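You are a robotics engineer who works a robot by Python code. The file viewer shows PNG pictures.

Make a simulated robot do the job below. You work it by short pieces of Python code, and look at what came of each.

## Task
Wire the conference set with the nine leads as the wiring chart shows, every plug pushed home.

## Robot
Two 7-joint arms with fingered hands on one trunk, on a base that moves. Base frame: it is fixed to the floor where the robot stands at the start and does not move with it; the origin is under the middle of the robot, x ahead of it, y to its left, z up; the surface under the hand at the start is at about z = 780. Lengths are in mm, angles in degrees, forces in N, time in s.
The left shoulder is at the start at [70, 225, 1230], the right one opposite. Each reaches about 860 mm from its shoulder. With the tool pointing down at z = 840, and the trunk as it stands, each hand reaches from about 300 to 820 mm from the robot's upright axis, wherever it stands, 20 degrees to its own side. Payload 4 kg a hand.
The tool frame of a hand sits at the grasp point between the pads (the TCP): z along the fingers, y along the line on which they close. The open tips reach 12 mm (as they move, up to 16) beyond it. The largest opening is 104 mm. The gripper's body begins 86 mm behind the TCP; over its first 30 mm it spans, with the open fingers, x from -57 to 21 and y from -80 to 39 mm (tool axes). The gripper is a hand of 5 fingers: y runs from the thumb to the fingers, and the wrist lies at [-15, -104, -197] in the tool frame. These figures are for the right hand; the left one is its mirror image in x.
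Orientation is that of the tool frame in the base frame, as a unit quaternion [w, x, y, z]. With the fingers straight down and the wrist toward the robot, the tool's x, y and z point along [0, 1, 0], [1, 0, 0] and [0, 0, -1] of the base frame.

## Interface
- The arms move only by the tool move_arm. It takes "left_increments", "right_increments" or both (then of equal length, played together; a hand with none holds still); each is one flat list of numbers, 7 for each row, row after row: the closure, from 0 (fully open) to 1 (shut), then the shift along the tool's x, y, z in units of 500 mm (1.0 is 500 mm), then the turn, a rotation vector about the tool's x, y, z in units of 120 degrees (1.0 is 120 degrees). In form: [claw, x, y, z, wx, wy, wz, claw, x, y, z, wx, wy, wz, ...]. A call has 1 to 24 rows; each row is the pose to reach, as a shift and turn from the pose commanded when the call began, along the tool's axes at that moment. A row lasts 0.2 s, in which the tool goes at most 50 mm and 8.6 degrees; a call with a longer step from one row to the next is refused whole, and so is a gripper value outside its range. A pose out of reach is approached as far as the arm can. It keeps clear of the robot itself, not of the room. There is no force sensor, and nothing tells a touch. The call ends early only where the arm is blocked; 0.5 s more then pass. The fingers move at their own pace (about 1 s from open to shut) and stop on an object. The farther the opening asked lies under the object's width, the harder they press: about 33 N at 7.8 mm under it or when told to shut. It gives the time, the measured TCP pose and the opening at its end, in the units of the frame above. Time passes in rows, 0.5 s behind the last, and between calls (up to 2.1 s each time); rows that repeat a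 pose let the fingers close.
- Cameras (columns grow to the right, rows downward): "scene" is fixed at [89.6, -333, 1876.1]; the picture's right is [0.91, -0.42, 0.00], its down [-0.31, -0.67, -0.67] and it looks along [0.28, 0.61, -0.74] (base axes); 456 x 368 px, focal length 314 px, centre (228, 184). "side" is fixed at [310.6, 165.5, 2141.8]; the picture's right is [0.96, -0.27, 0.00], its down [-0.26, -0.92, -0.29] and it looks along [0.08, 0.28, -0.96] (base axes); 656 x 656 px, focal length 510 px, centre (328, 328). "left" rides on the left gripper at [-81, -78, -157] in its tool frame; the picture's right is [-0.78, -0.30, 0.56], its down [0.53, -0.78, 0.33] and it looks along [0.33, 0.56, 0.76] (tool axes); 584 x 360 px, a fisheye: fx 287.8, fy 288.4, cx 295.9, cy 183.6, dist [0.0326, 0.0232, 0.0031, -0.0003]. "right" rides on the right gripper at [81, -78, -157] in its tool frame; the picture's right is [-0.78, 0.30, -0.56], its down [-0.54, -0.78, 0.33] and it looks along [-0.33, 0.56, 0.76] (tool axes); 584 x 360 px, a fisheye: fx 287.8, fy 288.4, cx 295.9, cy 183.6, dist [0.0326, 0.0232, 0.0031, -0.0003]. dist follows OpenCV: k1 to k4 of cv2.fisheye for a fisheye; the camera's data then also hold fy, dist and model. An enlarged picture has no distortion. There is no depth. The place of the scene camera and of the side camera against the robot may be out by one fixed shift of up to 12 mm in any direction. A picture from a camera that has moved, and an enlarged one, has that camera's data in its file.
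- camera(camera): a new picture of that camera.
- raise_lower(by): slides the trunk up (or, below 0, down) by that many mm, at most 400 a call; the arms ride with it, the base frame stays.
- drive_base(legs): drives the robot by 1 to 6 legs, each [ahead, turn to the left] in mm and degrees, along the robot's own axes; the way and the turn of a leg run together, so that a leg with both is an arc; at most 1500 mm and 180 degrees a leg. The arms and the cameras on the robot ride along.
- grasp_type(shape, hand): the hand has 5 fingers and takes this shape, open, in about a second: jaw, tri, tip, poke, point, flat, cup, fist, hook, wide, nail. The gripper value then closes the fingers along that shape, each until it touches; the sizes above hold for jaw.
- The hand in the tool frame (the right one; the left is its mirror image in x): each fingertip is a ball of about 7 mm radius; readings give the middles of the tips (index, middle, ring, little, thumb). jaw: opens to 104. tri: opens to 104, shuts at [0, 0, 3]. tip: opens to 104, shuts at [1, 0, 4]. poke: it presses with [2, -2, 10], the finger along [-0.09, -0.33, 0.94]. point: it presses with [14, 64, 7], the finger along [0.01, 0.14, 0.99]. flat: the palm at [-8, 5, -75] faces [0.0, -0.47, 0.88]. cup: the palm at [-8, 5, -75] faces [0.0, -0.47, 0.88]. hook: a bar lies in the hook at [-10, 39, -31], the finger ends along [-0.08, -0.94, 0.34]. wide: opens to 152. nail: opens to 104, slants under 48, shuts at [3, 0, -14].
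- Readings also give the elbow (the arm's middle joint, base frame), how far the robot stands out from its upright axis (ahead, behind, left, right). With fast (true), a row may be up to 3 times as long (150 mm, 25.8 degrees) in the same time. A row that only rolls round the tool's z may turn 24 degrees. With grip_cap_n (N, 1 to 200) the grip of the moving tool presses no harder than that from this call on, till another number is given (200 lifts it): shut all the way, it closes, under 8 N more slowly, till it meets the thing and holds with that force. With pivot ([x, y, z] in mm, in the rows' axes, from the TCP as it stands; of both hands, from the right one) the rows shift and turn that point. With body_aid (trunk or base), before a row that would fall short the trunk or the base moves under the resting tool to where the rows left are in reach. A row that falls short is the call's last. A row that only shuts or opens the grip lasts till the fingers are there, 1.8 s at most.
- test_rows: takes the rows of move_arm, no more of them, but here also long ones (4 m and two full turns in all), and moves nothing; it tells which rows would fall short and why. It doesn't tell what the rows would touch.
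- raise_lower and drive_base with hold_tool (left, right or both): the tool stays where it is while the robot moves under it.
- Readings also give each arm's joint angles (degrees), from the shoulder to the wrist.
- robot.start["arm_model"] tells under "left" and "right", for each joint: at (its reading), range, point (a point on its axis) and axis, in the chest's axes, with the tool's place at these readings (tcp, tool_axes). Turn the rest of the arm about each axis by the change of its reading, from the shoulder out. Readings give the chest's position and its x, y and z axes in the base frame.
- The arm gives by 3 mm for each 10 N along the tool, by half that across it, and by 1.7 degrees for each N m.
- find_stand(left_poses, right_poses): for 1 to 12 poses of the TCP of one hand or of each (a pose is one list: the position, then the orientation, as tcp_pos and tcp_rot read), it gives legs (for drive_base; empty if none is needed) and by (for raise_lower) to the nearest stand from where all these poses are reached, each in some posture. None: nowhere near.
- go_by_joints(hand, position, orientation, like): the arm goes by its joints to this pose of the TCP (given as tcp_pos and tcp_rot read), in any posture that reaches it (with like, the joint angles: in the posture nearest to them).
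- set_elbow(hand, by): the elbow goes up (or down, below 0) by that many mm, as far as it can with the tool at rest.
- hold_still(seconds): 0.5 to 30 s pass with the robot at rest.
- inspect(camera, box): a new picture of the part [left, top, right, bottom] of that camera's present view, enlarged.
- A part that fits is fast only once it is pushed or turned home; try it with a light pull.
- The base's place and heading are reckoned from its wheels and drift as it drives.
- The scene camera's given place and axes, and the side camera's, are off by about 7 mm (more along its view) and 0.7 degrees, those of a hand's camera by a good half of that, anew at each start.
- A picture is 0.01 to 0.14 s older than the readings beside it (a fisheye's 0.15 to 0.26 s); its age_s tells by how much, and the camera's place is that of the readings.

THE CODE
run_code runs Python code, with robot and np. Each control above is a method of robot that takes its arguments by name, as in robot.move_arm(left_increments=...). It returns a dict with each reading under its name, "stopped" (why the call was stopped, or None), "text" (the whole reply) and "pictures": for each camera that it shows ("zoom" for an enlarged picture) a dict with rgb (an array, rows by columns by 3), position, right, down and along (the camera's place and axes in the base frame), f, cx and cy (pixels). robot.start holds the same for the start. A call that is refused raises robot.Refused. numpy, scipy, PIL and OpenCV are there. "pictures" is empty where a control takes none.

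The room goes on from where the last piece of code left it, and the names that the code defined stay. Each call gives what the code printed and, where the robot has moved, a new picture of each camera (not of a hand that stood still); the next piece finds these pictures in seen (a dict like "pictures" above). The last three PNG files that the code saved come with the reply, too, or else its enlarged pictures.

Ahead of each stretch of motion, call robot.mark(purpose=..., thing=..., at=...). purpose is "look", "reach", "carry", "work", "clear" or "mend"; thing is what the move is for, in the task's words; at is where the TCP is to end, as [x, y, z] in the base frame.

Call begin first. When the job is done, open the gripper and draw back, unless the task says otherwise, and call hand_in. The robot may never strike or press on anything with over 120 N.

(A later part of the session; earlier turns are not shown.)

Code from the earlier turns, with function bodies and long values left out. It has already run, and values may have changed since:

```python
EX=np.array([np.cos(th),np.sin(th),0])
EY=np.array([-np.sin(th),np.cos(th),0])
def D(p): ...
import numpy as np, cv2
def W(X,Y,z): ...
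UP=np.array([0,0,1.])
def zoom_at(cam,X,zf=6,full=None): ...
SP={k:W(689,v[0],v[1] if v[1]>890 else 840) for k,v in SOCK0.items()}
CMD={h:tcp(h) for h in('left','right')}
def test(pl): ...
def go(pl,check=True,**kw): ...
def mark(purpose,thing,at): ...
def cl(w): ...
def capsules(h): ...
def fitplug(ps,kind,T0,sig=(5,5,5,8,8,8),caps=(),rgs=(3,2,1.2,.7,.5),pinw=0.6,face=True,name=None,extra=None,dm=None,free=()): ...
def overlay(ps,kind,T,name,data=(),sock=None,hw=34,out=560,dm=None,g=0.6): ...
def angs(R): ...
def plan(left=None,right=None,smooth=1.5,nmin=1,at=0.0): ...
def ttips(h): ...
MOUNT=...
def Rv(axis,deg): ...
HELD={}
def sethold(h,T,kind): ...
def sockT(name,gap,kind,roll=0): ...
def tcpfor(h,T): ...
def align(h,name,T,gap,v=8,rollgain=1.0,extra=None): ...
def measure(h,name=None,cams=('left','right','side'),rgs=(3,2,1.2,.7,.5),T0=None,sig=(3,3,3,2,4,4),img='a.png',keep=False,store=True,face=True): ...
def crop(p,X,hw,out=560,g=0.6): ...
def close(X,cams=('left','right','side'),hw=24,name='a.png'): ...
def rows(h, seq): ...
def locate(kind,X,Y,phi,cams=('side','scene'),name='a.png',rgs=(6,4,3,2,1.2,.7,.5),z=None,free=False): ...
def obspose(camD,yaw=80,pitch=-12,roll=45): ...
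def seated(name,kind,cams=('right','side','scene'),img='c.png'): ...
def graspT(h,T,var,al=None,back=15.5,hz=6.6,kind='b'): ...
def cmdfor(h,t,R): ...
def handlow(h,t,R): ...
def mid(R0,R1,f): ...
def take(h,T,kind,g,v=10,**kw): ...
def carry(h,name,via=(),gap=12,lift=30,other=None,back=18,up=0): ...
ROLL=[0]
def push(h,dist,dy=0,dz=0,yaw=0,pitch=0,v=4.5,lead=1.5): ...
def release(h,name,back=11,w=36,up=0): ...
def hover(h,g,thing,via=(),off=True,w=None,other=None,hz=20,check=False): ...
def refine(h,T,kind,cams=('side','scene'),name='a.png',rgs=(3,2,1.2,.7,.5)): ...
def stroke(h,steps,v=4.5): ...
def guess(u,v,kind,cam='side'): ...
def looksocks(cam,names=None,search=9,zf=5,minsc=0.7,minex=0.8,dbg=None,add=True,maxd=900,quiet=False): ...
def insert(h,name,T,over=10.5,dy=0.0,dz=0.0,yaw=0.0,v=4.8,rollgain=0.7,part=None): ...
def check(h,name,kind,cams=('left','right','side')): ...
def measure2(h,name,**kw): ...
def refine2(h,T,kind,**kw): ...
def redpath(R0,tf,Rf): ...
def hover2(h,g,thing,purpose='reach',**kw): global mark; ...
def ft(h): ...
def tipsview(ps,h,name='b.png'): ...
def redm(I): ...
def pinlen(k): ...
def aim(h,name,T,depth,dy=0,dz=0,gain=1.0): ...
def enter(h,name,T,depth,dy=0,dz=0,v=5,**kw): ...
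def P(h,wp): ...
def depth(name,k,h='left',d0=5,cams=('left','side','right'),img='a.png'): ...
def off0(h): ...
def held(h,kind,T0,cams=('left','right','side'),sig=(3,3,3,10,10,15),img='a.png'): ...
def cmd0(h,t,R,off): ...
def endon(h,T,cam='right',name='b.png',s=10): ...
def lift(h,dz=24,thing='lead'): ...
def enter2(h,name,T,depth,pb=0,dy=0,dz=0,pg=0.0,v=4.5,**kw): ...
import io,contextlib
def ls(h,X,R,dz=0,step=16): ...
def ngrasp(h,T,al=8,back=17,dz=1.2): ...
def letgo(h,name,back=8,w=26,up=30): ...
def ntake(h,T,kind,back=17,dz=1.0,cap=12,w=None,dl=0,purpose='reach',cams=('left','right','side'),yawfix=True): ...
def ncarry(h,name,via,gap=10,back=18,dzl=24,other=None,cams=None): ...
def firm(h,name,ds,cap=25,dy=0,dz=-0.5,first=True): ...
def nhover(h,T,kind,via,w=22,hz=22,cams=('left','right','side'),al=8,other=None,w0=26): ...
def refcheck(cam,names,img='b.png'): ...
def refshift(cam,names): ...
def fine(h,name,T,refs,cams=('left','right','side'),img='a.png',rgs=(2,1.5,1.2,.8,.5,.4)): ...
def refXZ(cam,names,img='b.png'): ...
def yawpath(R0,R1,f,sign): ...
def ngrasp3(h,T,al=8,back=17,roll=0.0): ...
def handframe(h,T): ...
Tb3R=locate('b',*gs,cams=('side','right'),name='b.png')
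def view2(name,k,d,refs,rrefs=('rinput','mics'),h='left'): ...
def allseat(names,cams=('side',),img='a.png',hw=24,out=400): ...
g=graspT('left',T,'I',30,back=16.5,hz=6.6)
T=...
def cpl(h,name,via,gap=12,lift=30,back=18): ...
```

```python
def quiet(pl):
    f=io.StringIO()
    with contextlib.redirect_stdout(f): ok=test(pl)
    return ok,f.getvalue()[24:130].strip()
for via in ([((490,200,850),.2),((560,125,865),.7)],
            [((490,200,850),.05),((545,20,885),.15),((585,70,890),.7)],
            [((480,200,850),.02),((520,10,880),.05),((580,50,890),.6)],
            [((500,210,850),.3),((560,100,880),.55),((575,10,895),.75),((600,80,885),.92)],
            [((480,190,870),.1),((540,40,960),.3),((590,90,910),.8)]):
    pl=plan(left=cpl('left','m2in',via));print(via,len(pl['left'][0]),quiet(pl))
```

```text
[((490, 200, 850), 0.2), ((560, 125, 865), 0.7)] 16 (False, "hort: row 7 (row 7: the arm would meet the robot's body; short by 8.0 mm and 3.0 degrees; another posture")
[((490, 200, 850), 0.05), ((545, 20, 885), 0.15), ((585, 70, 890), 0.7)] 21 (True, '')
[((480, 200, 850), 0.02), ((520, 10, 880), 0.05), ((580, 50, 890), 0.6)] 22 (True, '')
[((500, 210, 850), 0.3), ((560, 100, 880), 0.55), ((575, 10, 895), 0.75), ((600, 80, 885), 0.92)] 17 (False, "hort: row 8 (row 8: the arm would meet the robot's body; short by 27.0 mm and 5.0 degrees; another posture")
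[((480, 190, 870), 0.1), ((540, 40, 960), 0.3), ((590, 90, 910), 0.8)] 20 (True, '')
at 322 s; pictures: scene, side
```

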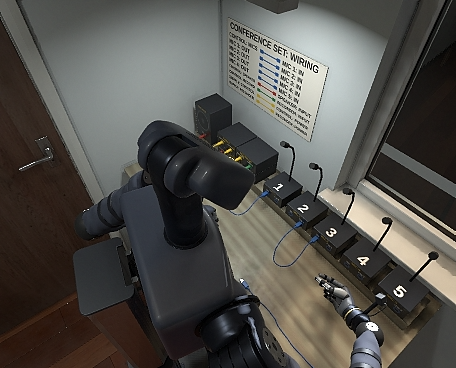

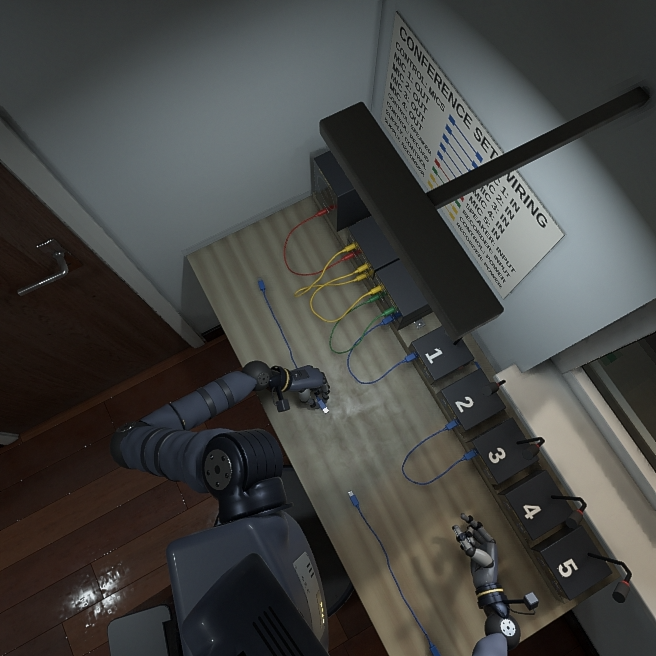

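```python
wp=cpl('left','m2in',[((480,200,850),.02),((520,5,880),.05),((580,50,890),.6)])
mark('carry','blue lead',wp[-1][0])
if go(plan(left=wp)):
    print(ft('left'));T,ps=measure2('left','m2in')
```

```text
left tcp [633.9 123.4 856.9] off cmd [-3.03, -0.78, 1.65] 0.29 deg w 7.5 q [3, 0, -18, 100, -48, -99, 122] elb [263 168 960] chest z 1290.6 t 327.0
(array([-0.5,  6.3,  4.3]), array([ -2.5, -17.2,   3.4]), 23.6, 7.5)
left 2 [0.1, -1.23, 0.76, 0.05, 0.01, -0.01] | right 3 [-0.45, -0.55, 0.85, 0.03, 0.02, -0.01] | 
tip off socket (X,Y,z) [-10.95, 2.26, -2.5]  yaw/pitch/roll [1.2, -0.2, 1.1] sd [0.2, 0.2, 0.3, 0.9, 0.3, 0.4] [('left', 124, 0.12), ('right', 122, 0.11), ('side', 110, 0.11)] [[-0.0, -0.4, 0.0], [0.3, -0.0, 0.1], [-0.1, 0.0, -0.0]]
moved in hand [1.0, 0.5, -1.6] [0.9, 0.3, 1.4] tips in plug [[-17.4, 12.0, 2.9], [-16.1, -11.5, 4.0]]
at 328 s; pictures: scene, left, side, a.png
```

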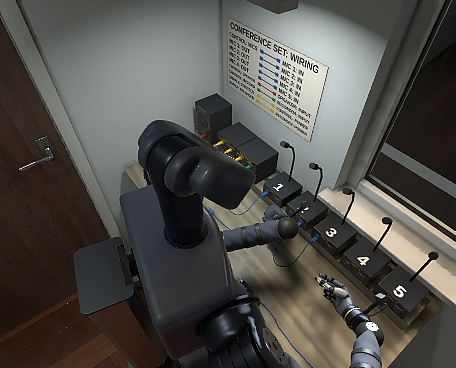

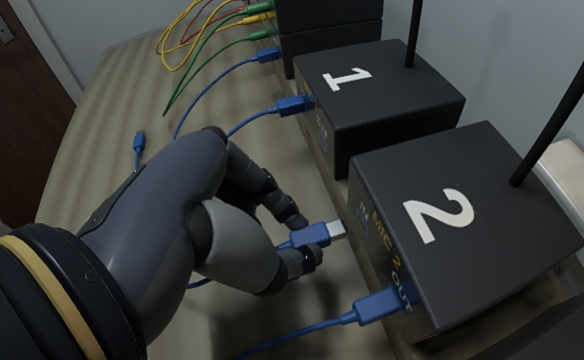

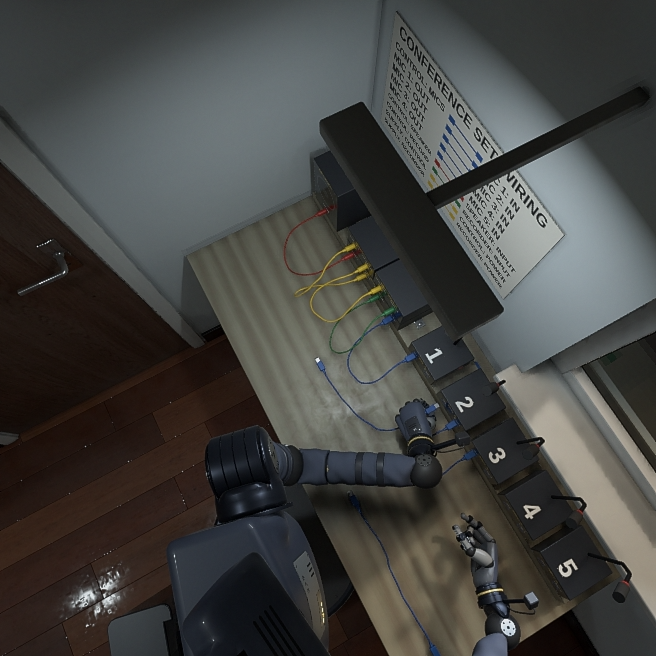

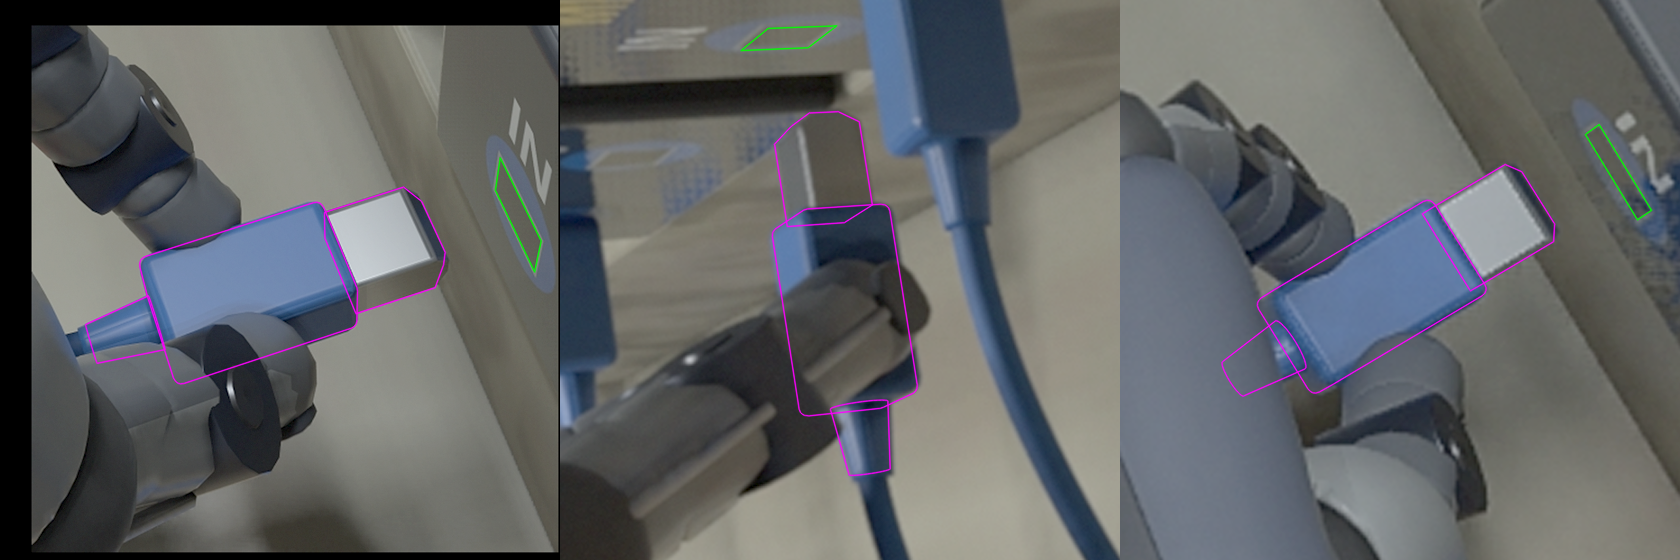

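```python
insert('left','m2in',T,over=11,dy=-1.0,yaw=1.5)
check('left','m2in','b')
gs=guess(320,365,'b');Tb=locate('b',*gs,cams=('side','left'),name='b.png')
```

```text
left tcp [660.6 120.2 860.2] off cmd [-11.6, -1.43, 2.67] 0.64 deg w 5.9 q [8, 0, -17, 95, -46, -98, 122] elb [287 158 964] chest z 1290.0 t 330.0
m2in shoulder off socket [1.0, 0.02, 0.07] [-0.2, -1.6, 0.2] sd 0.56 [('right', 30, 0.05)]
[-0.8, 9.4, 3.8] [1.8, -14.3, 1.2]
guess [458.2 362.8 787. ] 90
shoulder [458.17, 375.9, 786.62] yaw/pitch/roll [89.7, 0.0, -0.2] centre [458.1 362.9 786.6] [('side', 170, 0.05), ('left', 154, 0.08)]
at 330 s; pictures: scene, left, side, a.png, b.png
```

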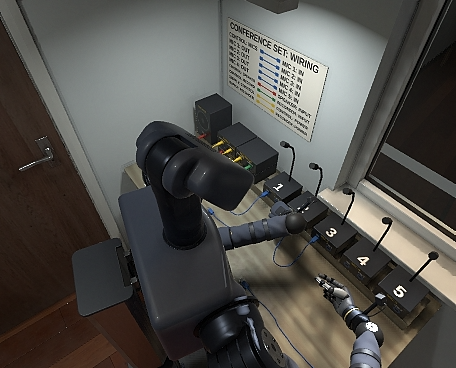

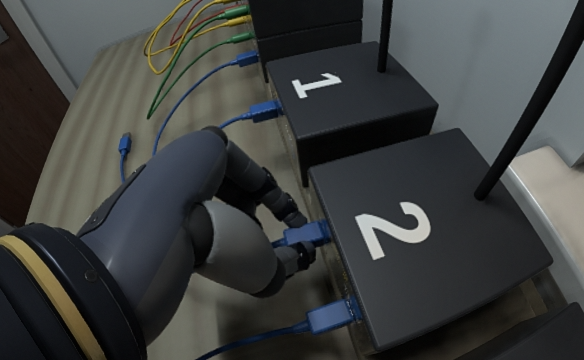

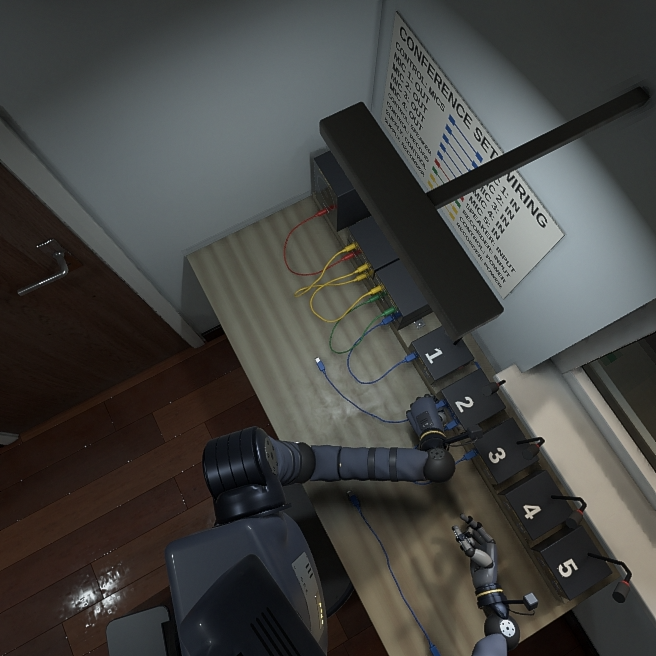

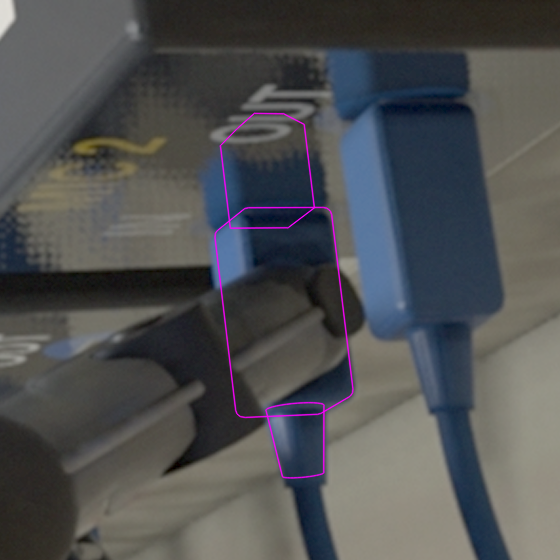

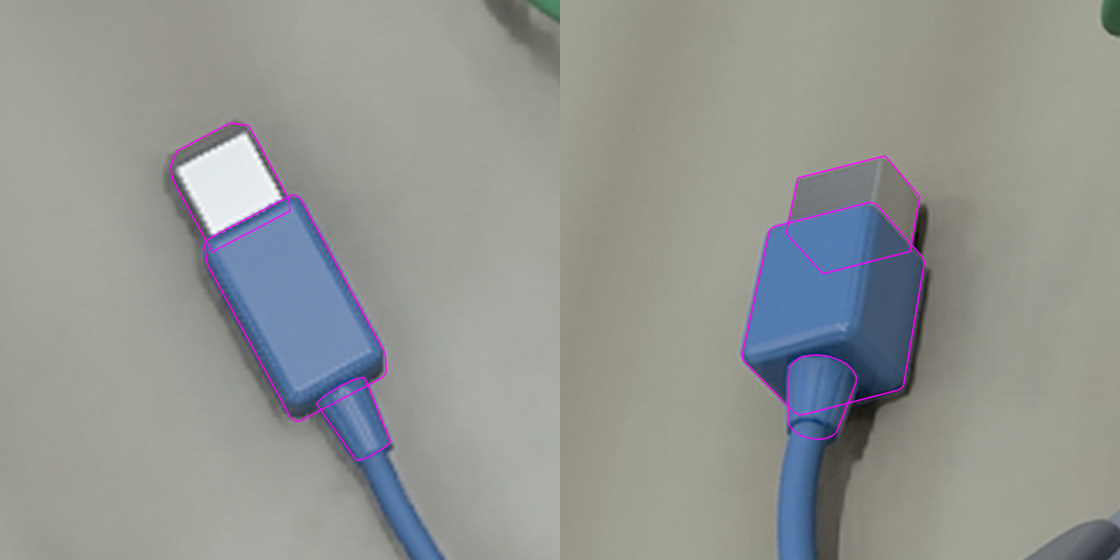

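```python
release('left','m2in',back=10,w=32)
g=graspT('left',Tb,'L',45,back=16.5,hz=6.6);print(handlow('left',*g))
t0,R0=CMD['left'];gh=cmdfor('left',g[0]+UP*20,g[1])
wp=[(t0-EX*18+UP*32,R0,cl(32),20),(W(560,200,905),mid(R0,gh[1],.35),cl(32)),(W(475,320,880),mid(R0,gh[1],.8),cl(28)),(*gh,cl(28),14)]
mark('reach','blue lead',gh[0])
if go(plan(left=wp)):
    T=refine2('left',Tb,'b')
    seated('m2in','b')
```

```text
left tcp [660.4 121.5 859.6] off cmd [-1.73, -0.17, 2.07] 0.19 deg w 31.9 q [8, 0, -17, 97, -46, -98, 122] elb [281 159 964] chest z 1290.2 t 332.4
{'cam': [364, 180, 846], 'wrist': [343, 233, 936], 'idxPIP': [493, 330, 810], 'littleDIP': [456, 359, 848]}
left tcp [458.6 355.6 808.6] off cmd [-1.52, -2.19, 0.52] 0.19 deg w 27.8 q [-38, 46, -18, 119, -38, -76, 52] elb [ 150  434 1095] chest z 1290.4 t 336.9
reg left [] [0.0, -0.0, -0.0, 0.0, 0.0, 0.0] rms 0.0
shoulder [457.64, 373.43, 787.15] yaw/pitch/roll [89.1, -0.1, -0.8] centre [457.4 360.4 787.2] [('left', 124, 0.1)]
tips in plug [[-15.8, -22.2, 20.4], [-15.7, 19.9, 19.3]]
m2in shoulder off socket [0.25, 0.24, 0.38] [-0.2, -0.5, 0.8] sd 0.21 [('right', 80, 0.07), ('side', 80, 0.13), ('scene', 73, 0.03)]
at 337 s; pictures: scene, left, side, a.png, c.png
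```

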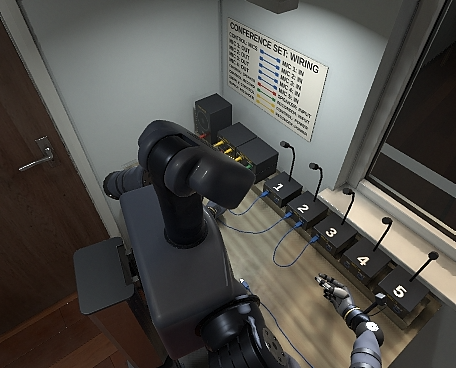

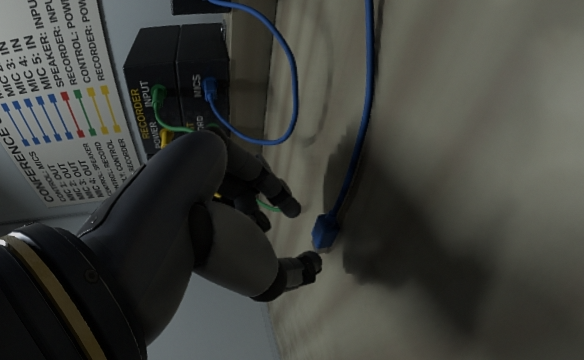

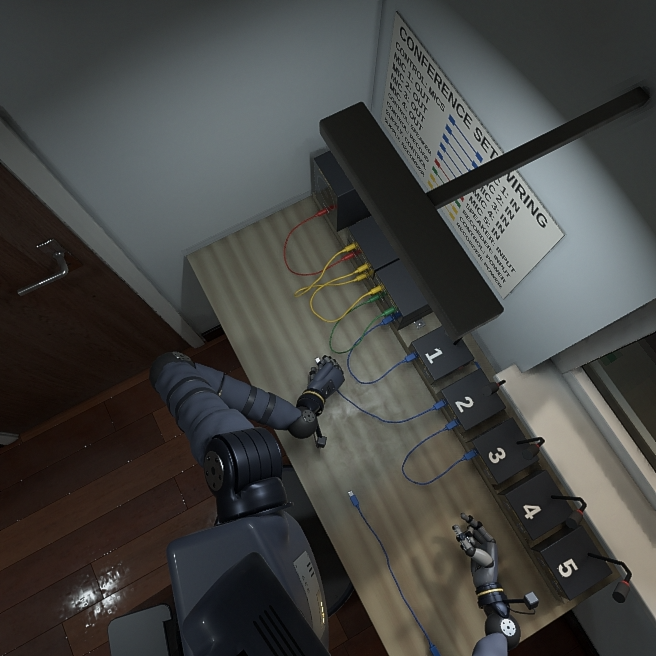

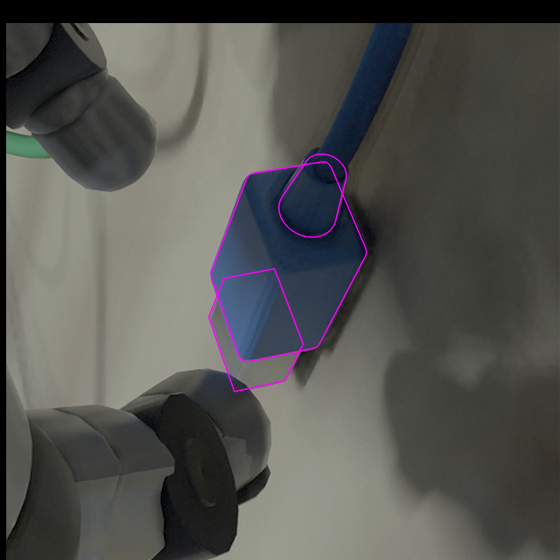

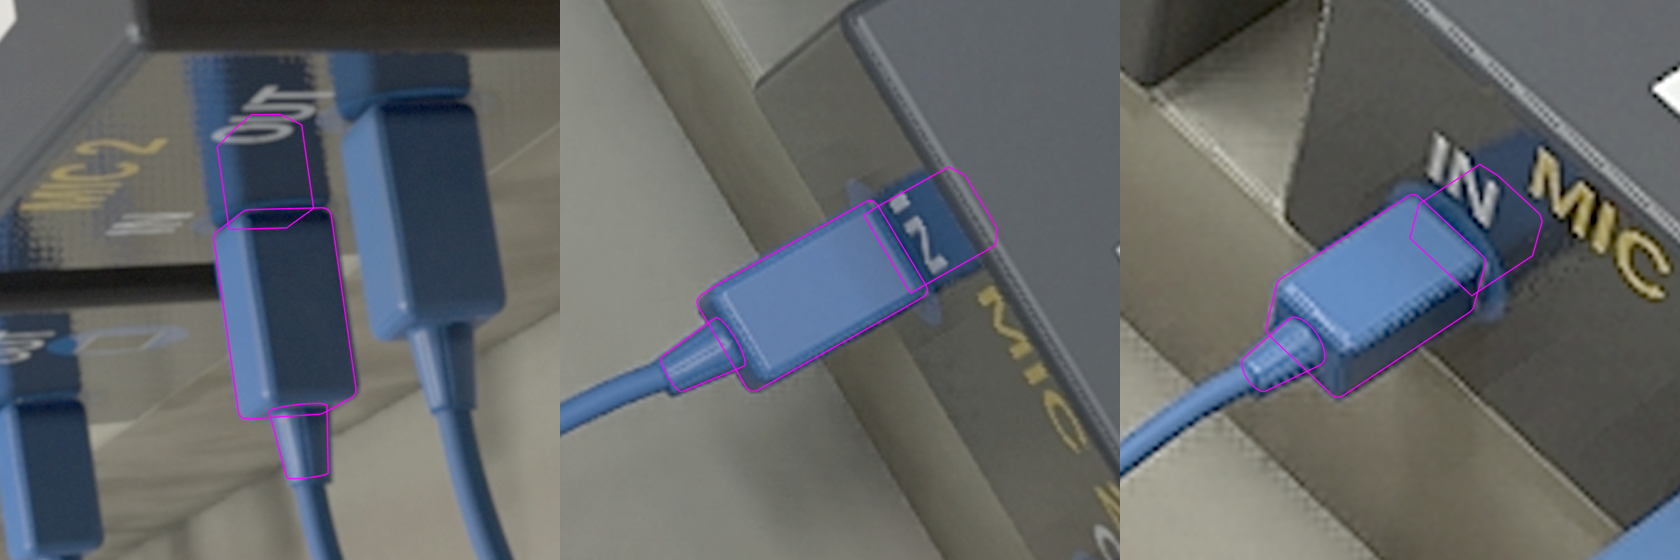

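```python
Tn=(W(458.0,375.0,786.4),T[1])
g=graspT('left',Tn,'L',45,back=16.5,hz=6.2)
mark('reach','blue lead',g[0])
take('left',Tn,'b',g);print(ft('left'))
wp=cpl('left','m1out',[((478,295,868),.3),((550,215,872),.8)],lift=35)
mark('carry','blue lead',wp[-1][0])
if ft('left')[2]>20 and go(plan(left=wp)):
    print(ft('left'));T,ps=measure2('left','m1out')
```

```text
left tcp [458.8 358.  790.6] off cmd [-0.9, -1.39, 1.61] 0.49 deg w 6.5 q [-37, 45, -19, 116, -39, -74, 54] elb [ 148  431 1088] chest z 1288.2 t 339.4
tips in plug [[-14.6, -11.1, 0.4], [-12.7, 14.4, 2.0]]
(array([-1.1,  9.7,  4.9]), array([  1.6, -15.7,   3.7]), 25.6, 6.5)
left tcp [634.3 199.2 856.9] off cmd [-3.08, -1.13, 1.16] 0.35 deg w 4.7 q [1, 72, -42, 104, -37, 5, 35] elb [ 309  479 1176] chest z 1289.4 t 343.1
(array([-2.9,  8.9,  4. ]), array([  4.2, -13.3,   2.4]), 23.4, 4.7)
left 2 [0.96, -0.04, 0.18, -0.0, 0.14, 0.07] | right 3 [0.13, -0.67, 0.8, 0.02, 0.09, -0.02] | 
tip off socket (X,Y,z) [-15.34, -3.11, -3.47]  yaw/pitch/roll [-8.0, -3.9, 3.8] sd [0.3, 0.8, 0.4, 1.3, 0.6, 1.1] [('left', 56, 0.13), ('right', 66, 0.12), ('side', 16, 0.26)] [[-0.5, -0.1, -0.5], [0.2, -0.0, 0.1], [-0.1, 0.0, -0.0]]
moved in hand [-1.5, -1.9, -1.5] [3.8, 3.5, -8.5] tips in plug [[-14.0, -12.2, -1.3], [-13.7, 11.2, 2.2]]
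at 344 s; pictures: scene, left, side, a.png
```

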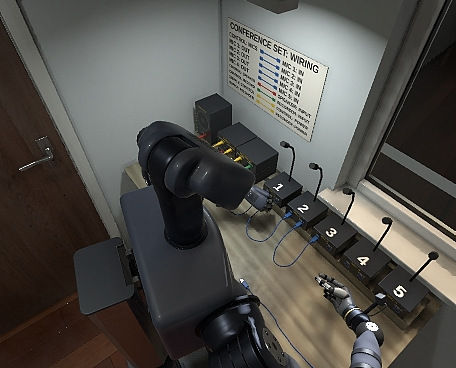

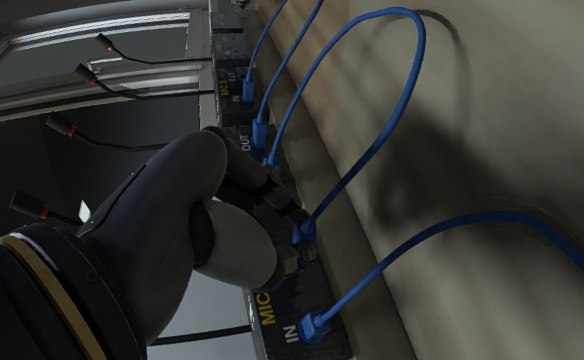

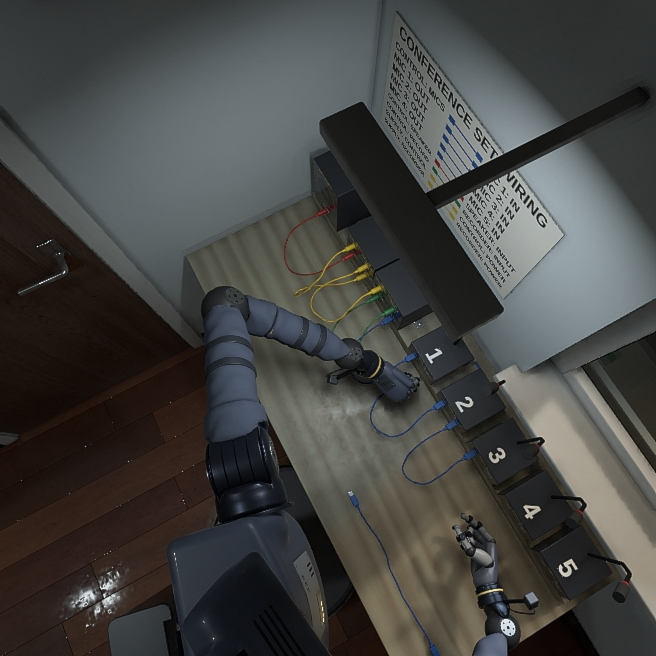

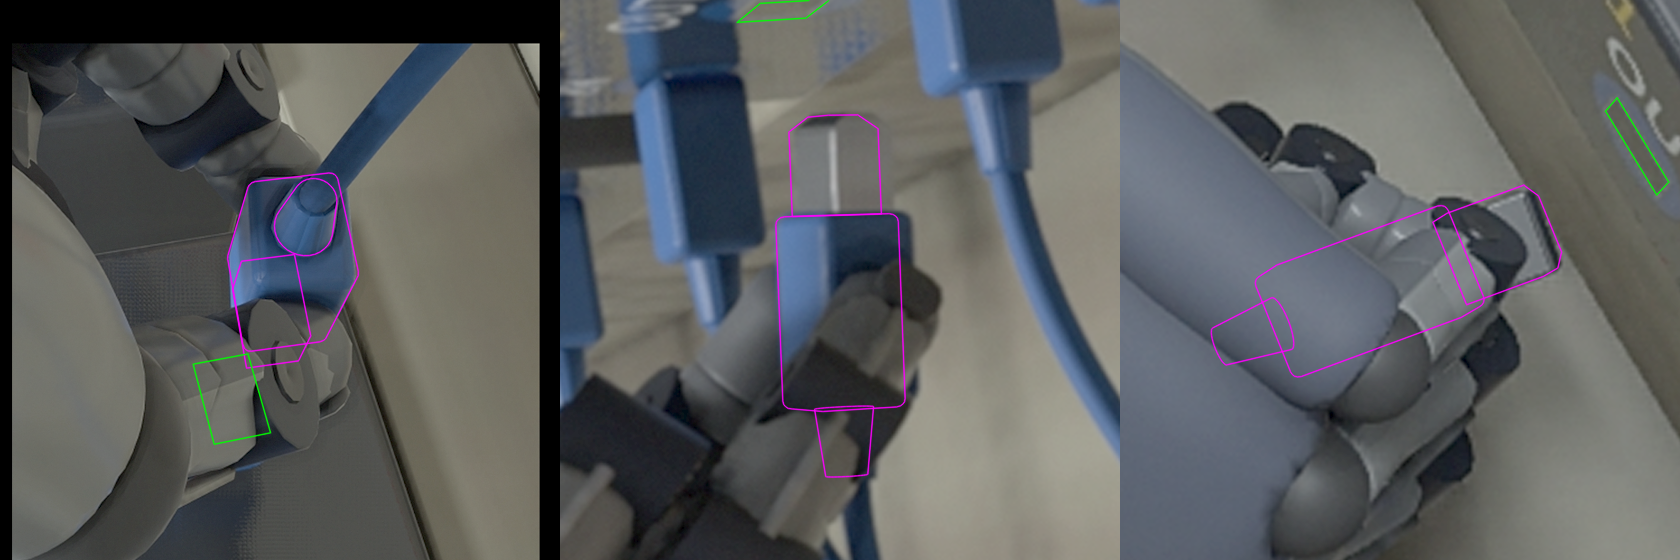

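```python
def refit(h,name,T,rolls=(0,6,12,18),cams=('left','right','side'),img='a.png'):
    ps=[zoom_at(c,T[0]-T[1][:,0]*6) for c in cams]
    for p in ps: p['sn']=0.5 if p['cam'] in MOUNT else 0.2
    best=None
    for r in rolls:
        a=T[1][:,0];R0=Rv(a,r-angs(T[1])[2])@T[1]
        Tq,sd,info=fitplug(ps,'b',(T[0],R0),sig=(3,3,3,10,6,6),caps=capsules(h),rgs=(2.5,1.8,1.2,.8,.5,.4))
        n=sum(i[1] for i in info);print(r,np.round(D(Tq[0]+Tq[1][:,0]*13.2-SP[name]),2),np.round(angs(Tq[1]),1),info)
        if best is None or n>best[0]: best=(n,Tq)
    overlay(ps,'b',best[1],img,sock=SP[name]);return best[1]
T2=refit('left','m1out',T)
```

```text
0 [-15.7  -4.7  -3.5] [-11.3  -3.6   9.6] [('left', 55, 0.05), ('right', 73, 0.12), ('side', 16, 0.23)]
6 [-15.7  -4.7  -3.5] [-11.3  -3.6   9.7] [('left', 55, 0.06), ('right', 73, 0.11), ('side', 16, 0.22)]
12 [-15.7  -5.   -3.5] [-11.6  -3.7   9.7] [('left', 55, 0.07), ('right', 72, 0.11), ('side', 16, 0.23)]
18 [-15.7  -5.   -3.5] [-11.5  -3.6  10. ] [('left', 54, 0.06), ('right', 74, 0.1), ('side', 16, 0.23)]
at 344 s; pictures: a.png
```

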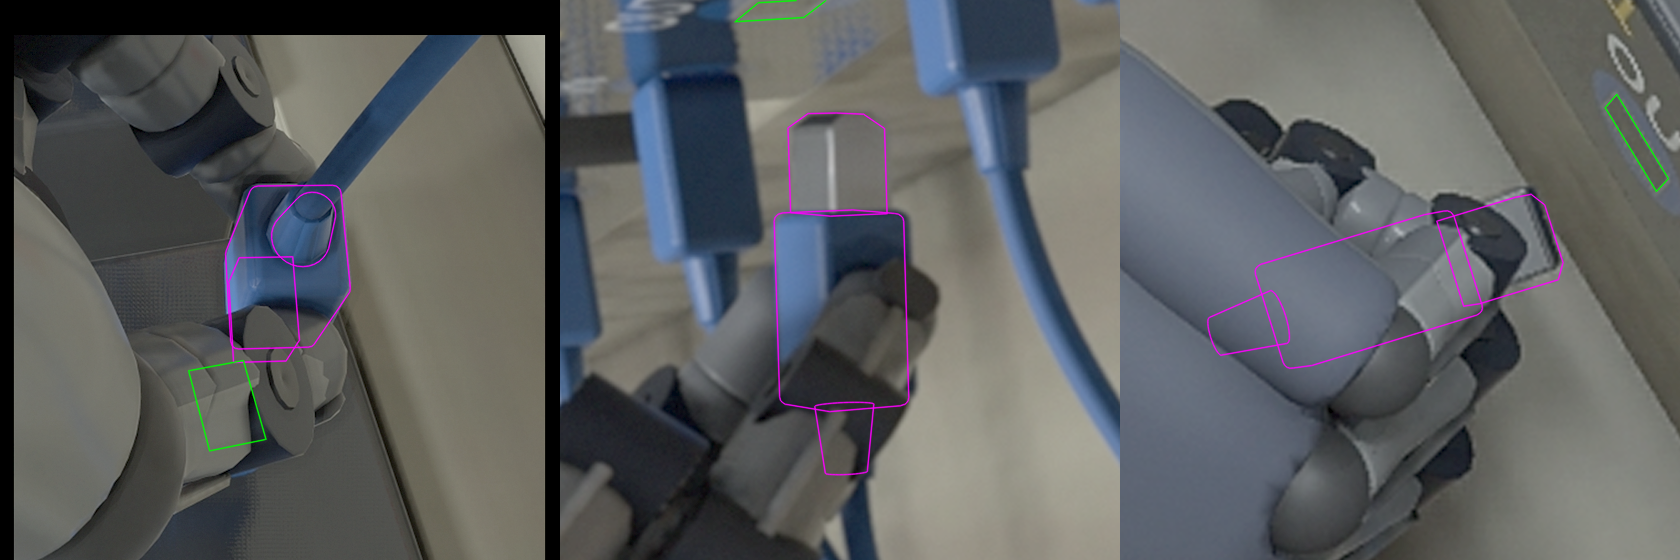

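```python
def aimb(h,name,T,depth,dy=0,dz=0,yaw=0,rg=1.0):
    k=HELD[h][2];tip=T[0]+T[1][:,0]*pinlen(k);Rt=Rv(UP,yaw)@Rv(EX,angs(T[1])[2]*(1-rg))@np.array([EX,EY,UP]).T;Q=Rt@T[1].T
    t0,R0=CMD[h];return SP[name]+EX*depth+EY*dy+UP*dz+Q@(t0-tip),Q@R0
Tm=(T2[0]+EY*0.6,mid(T2[1],T[1],0.3))
sethold('left',Tm,'b')
tg=aimb('left','m1out',Tm,-8)
print(handlow('left',*tg))
mark('carry','blue lead',tg[0])
go(plan(left=[(*tg,None,6)],smooth=1,nmin=3),grip_cap_n=25);print(ft('left'))
T,ps=measure2('left','m1out')
T2=refit('left','m1out',T,rolls=(0,6))
```

```text
{'cam': [449, 265, 892], 'wrist': [492, 308, 979], 'idxPIP': [623, 163, 881], 'littleDIP': [641, 210, 914]}
left tcp [641.9 200.  858.6] off cmd [-2.82, -0.29, 0.78] 0.30 deg w 6.7 q [-16, 60, -20, 104, -34, 4, 29] elb [ 256  462 1122] chest z 1289.4 t 344.9
(array([-0.7,  8.9,  3.9]), array([ -4.5, -14.6,   2.9]), 23.8, 6.7)
left 1 [0.71, -0.1, -0.0, 0.01, 0.09, 0.06] | right 3 [0.1, -0.69, 0.81, 0.01, 0.09, -0.02] | 
tip off socket (X,Y,z) [-7.52, 0.67, 1.41]  yaw/pitch/roll [3.1, 3.4, -3.0] sd [0.3, 0.6, 0.3, 0.9, 0.3, 0.9] [('left', 25, 0.11), ('right', 123, 0.16), ('side', 12, 0.21)] [[-0.3, -0.2, -0.8], [0.1, 0.0, 0.1], [-0.0, -0.0, -0.0]]
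moved in hand [0.8, -0.9, 0.5] [-2.8, -3.1, 3.2] tips in plug [[-13.1, -10.5, 2.7], [-17.4, 12.7, -0.6]]
0 [-7.6  1.1  1.3] [ 4.1  3.3 -5. ] [('left', 26, 0.09), ('right', 118, 0.1), ('side', 12, 0.17)]
6 [-7.7  0.6  1.4] [ 3.3  3.4 -4.5] [('left', 28, 0.11), ('right', 119, 0.1), ('side', 12, 0.22)]
at 346 s; pictures: scene, left, side, a.png
```

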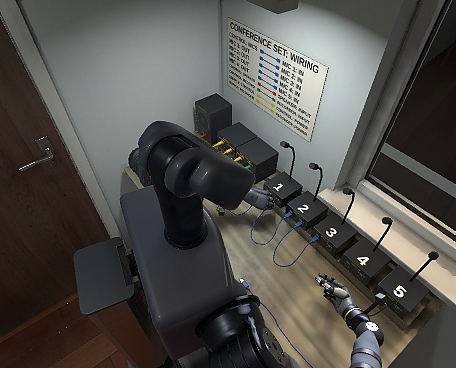

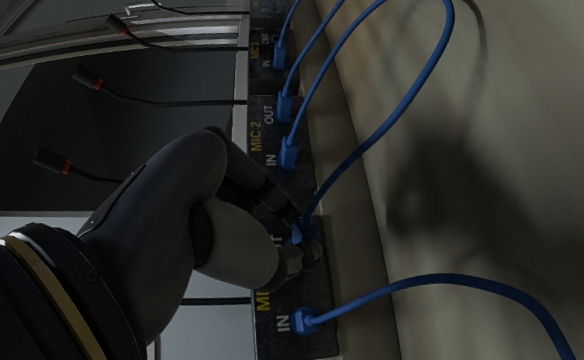

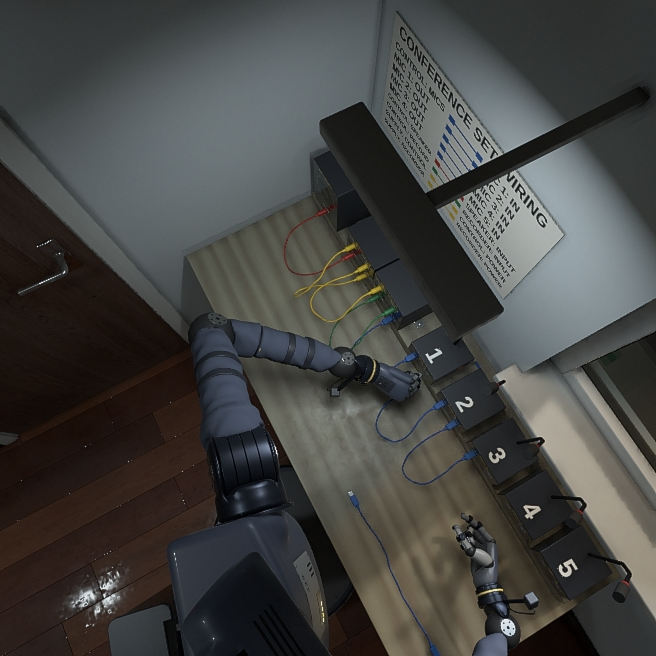

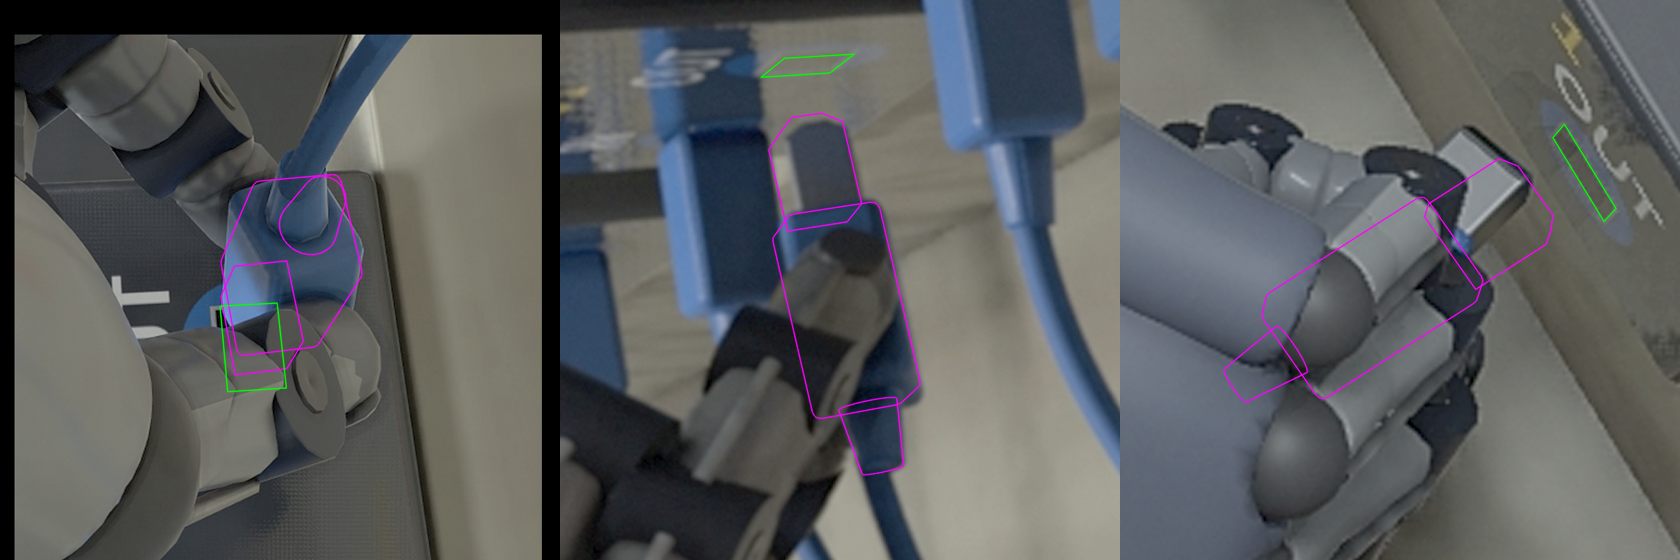

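```python
def fitfrom(h,name,tipoff,ypr,cams=('left','right','side'),img='a.png',rgs=(3.5,2.5,1.8,1.2,.8,.5,.4)):
    R0=Rv(UP,ypr[0])@Rv(-EY,ypr[1])@Rv(EX,ypr[2])@np.array([EX,EY,UP]).T
    tip=SP[name]+EX*tipoff[0]+EY*tipoff[1]+UP*tipoff[2];T0=(tip-R0[:,0]*13.2,R0)
    ps=[zoom_at(c,T0[0]-R0[:,0]*6) for c in cams]
    for p in ps: p['sn']=0.5 if p['cam'] in MOUNT else 0.2
    Tq,sd,info=fitplug(ps,'b',T0,sig=(3,3,3,10,6,6),caps=capsules(h),rgs=rgs)
    print(np.round(D(Tq[0]+Tq[1][:,0]*13.2-SP[name]),2),np.round(angs(Tq[1]),1),sd,info)
    print('tips',[np.round(Tq[1].T@(x-Tq[0]),1).tolist() for x in ttips(h)])
    overlay(ps,'b',Tq,img,sock=SP[name]);return Tq
T2=fitfrom('left','m1out',(-8.5,6,1),(16,3,-12))
```

```text
[-8.5  6.4 -1.5] [ 14.2  -1.8 -18.5] [0.3 0.4 0.4 0.7 0.3 1.1] [('left', 46, 0.05), ('right', 122, 0.08), ('side', 21, 0.12)]
tips [[-15.3, -11.4, 0.0], [-14.6, 12.2, 2.9]]
at 346 s; pictures: a.png
```

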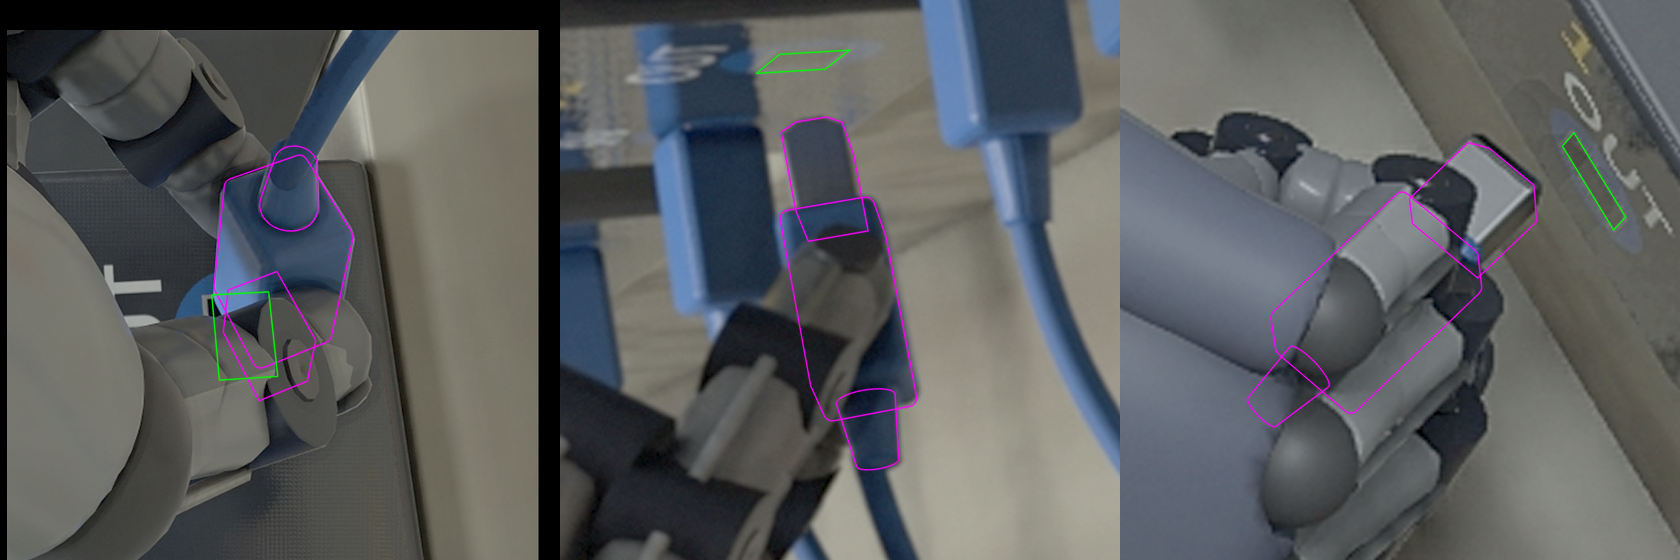

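```python
sethold('left',T2,'b')
tg=aimb('left','m1out',T2,-7.5)
print(handlow('left',*tg))
mark('carry','blue lead',tg[0])
go(plan(left=[(*tg,None,6)],smooth=1,nmin=4));print(ft('left'))
T,ps=measure2('left','m1out')
print(ft('left'))
```

```text
{'cam': [470, 294, 920], 'wrist': [519, 296, 1014], 'idxPIP': [614, 162, 869], 'littleDIP': [642, 191, 915]}
left tcp [641.2 197.7 859. ] off cmd [-3.24, -1.06, 1.21] 0.48 deg w 7.3 q [38, 76, -84, 106, -30, -3, 26] elb [ 351  472 1213] chest z 1289.4 t 347.0
(array([-1.7,  9.1,  4.1]), array([  1.4, -15.2,   2.2]), 24.6, 7.3)
left 2 [0.66, -0.25, 0.06, 0.05, 0.08, 0.05] | right 3 [0.19, -0.66, 0.87, 0.04, 0.07, 0.01] | 
tip off socket (X,Y,z) [-6.66, -3.78, 1.29]  yaw/pitch/roll [-7.8, -1.2, 4.2] sd [0.2, 0.2, 0.3, 1.1, 0.8, 0.8] [('left', 47, 0.07), ('right', 75, 0.12), ('side', 54, 0.18)] [[-0.7, -0.6, -0.1], [0.1, -0.0, 0.0], [0.0, 0.0, 0.0]]
moved in hand [1.1, -1.4, 1.7] [4.3, 0.9, -8.0] tips in plug [[-14.8, -12.3, -1.1], [-14.3, 12.0, 3.6]]
(array([-1.7,  9.1,  4.1]), array([  1.6, -15.4,   3. ]), 24.7, 7.2)
at 348 s; pictures: scene, left, side, a.png
```

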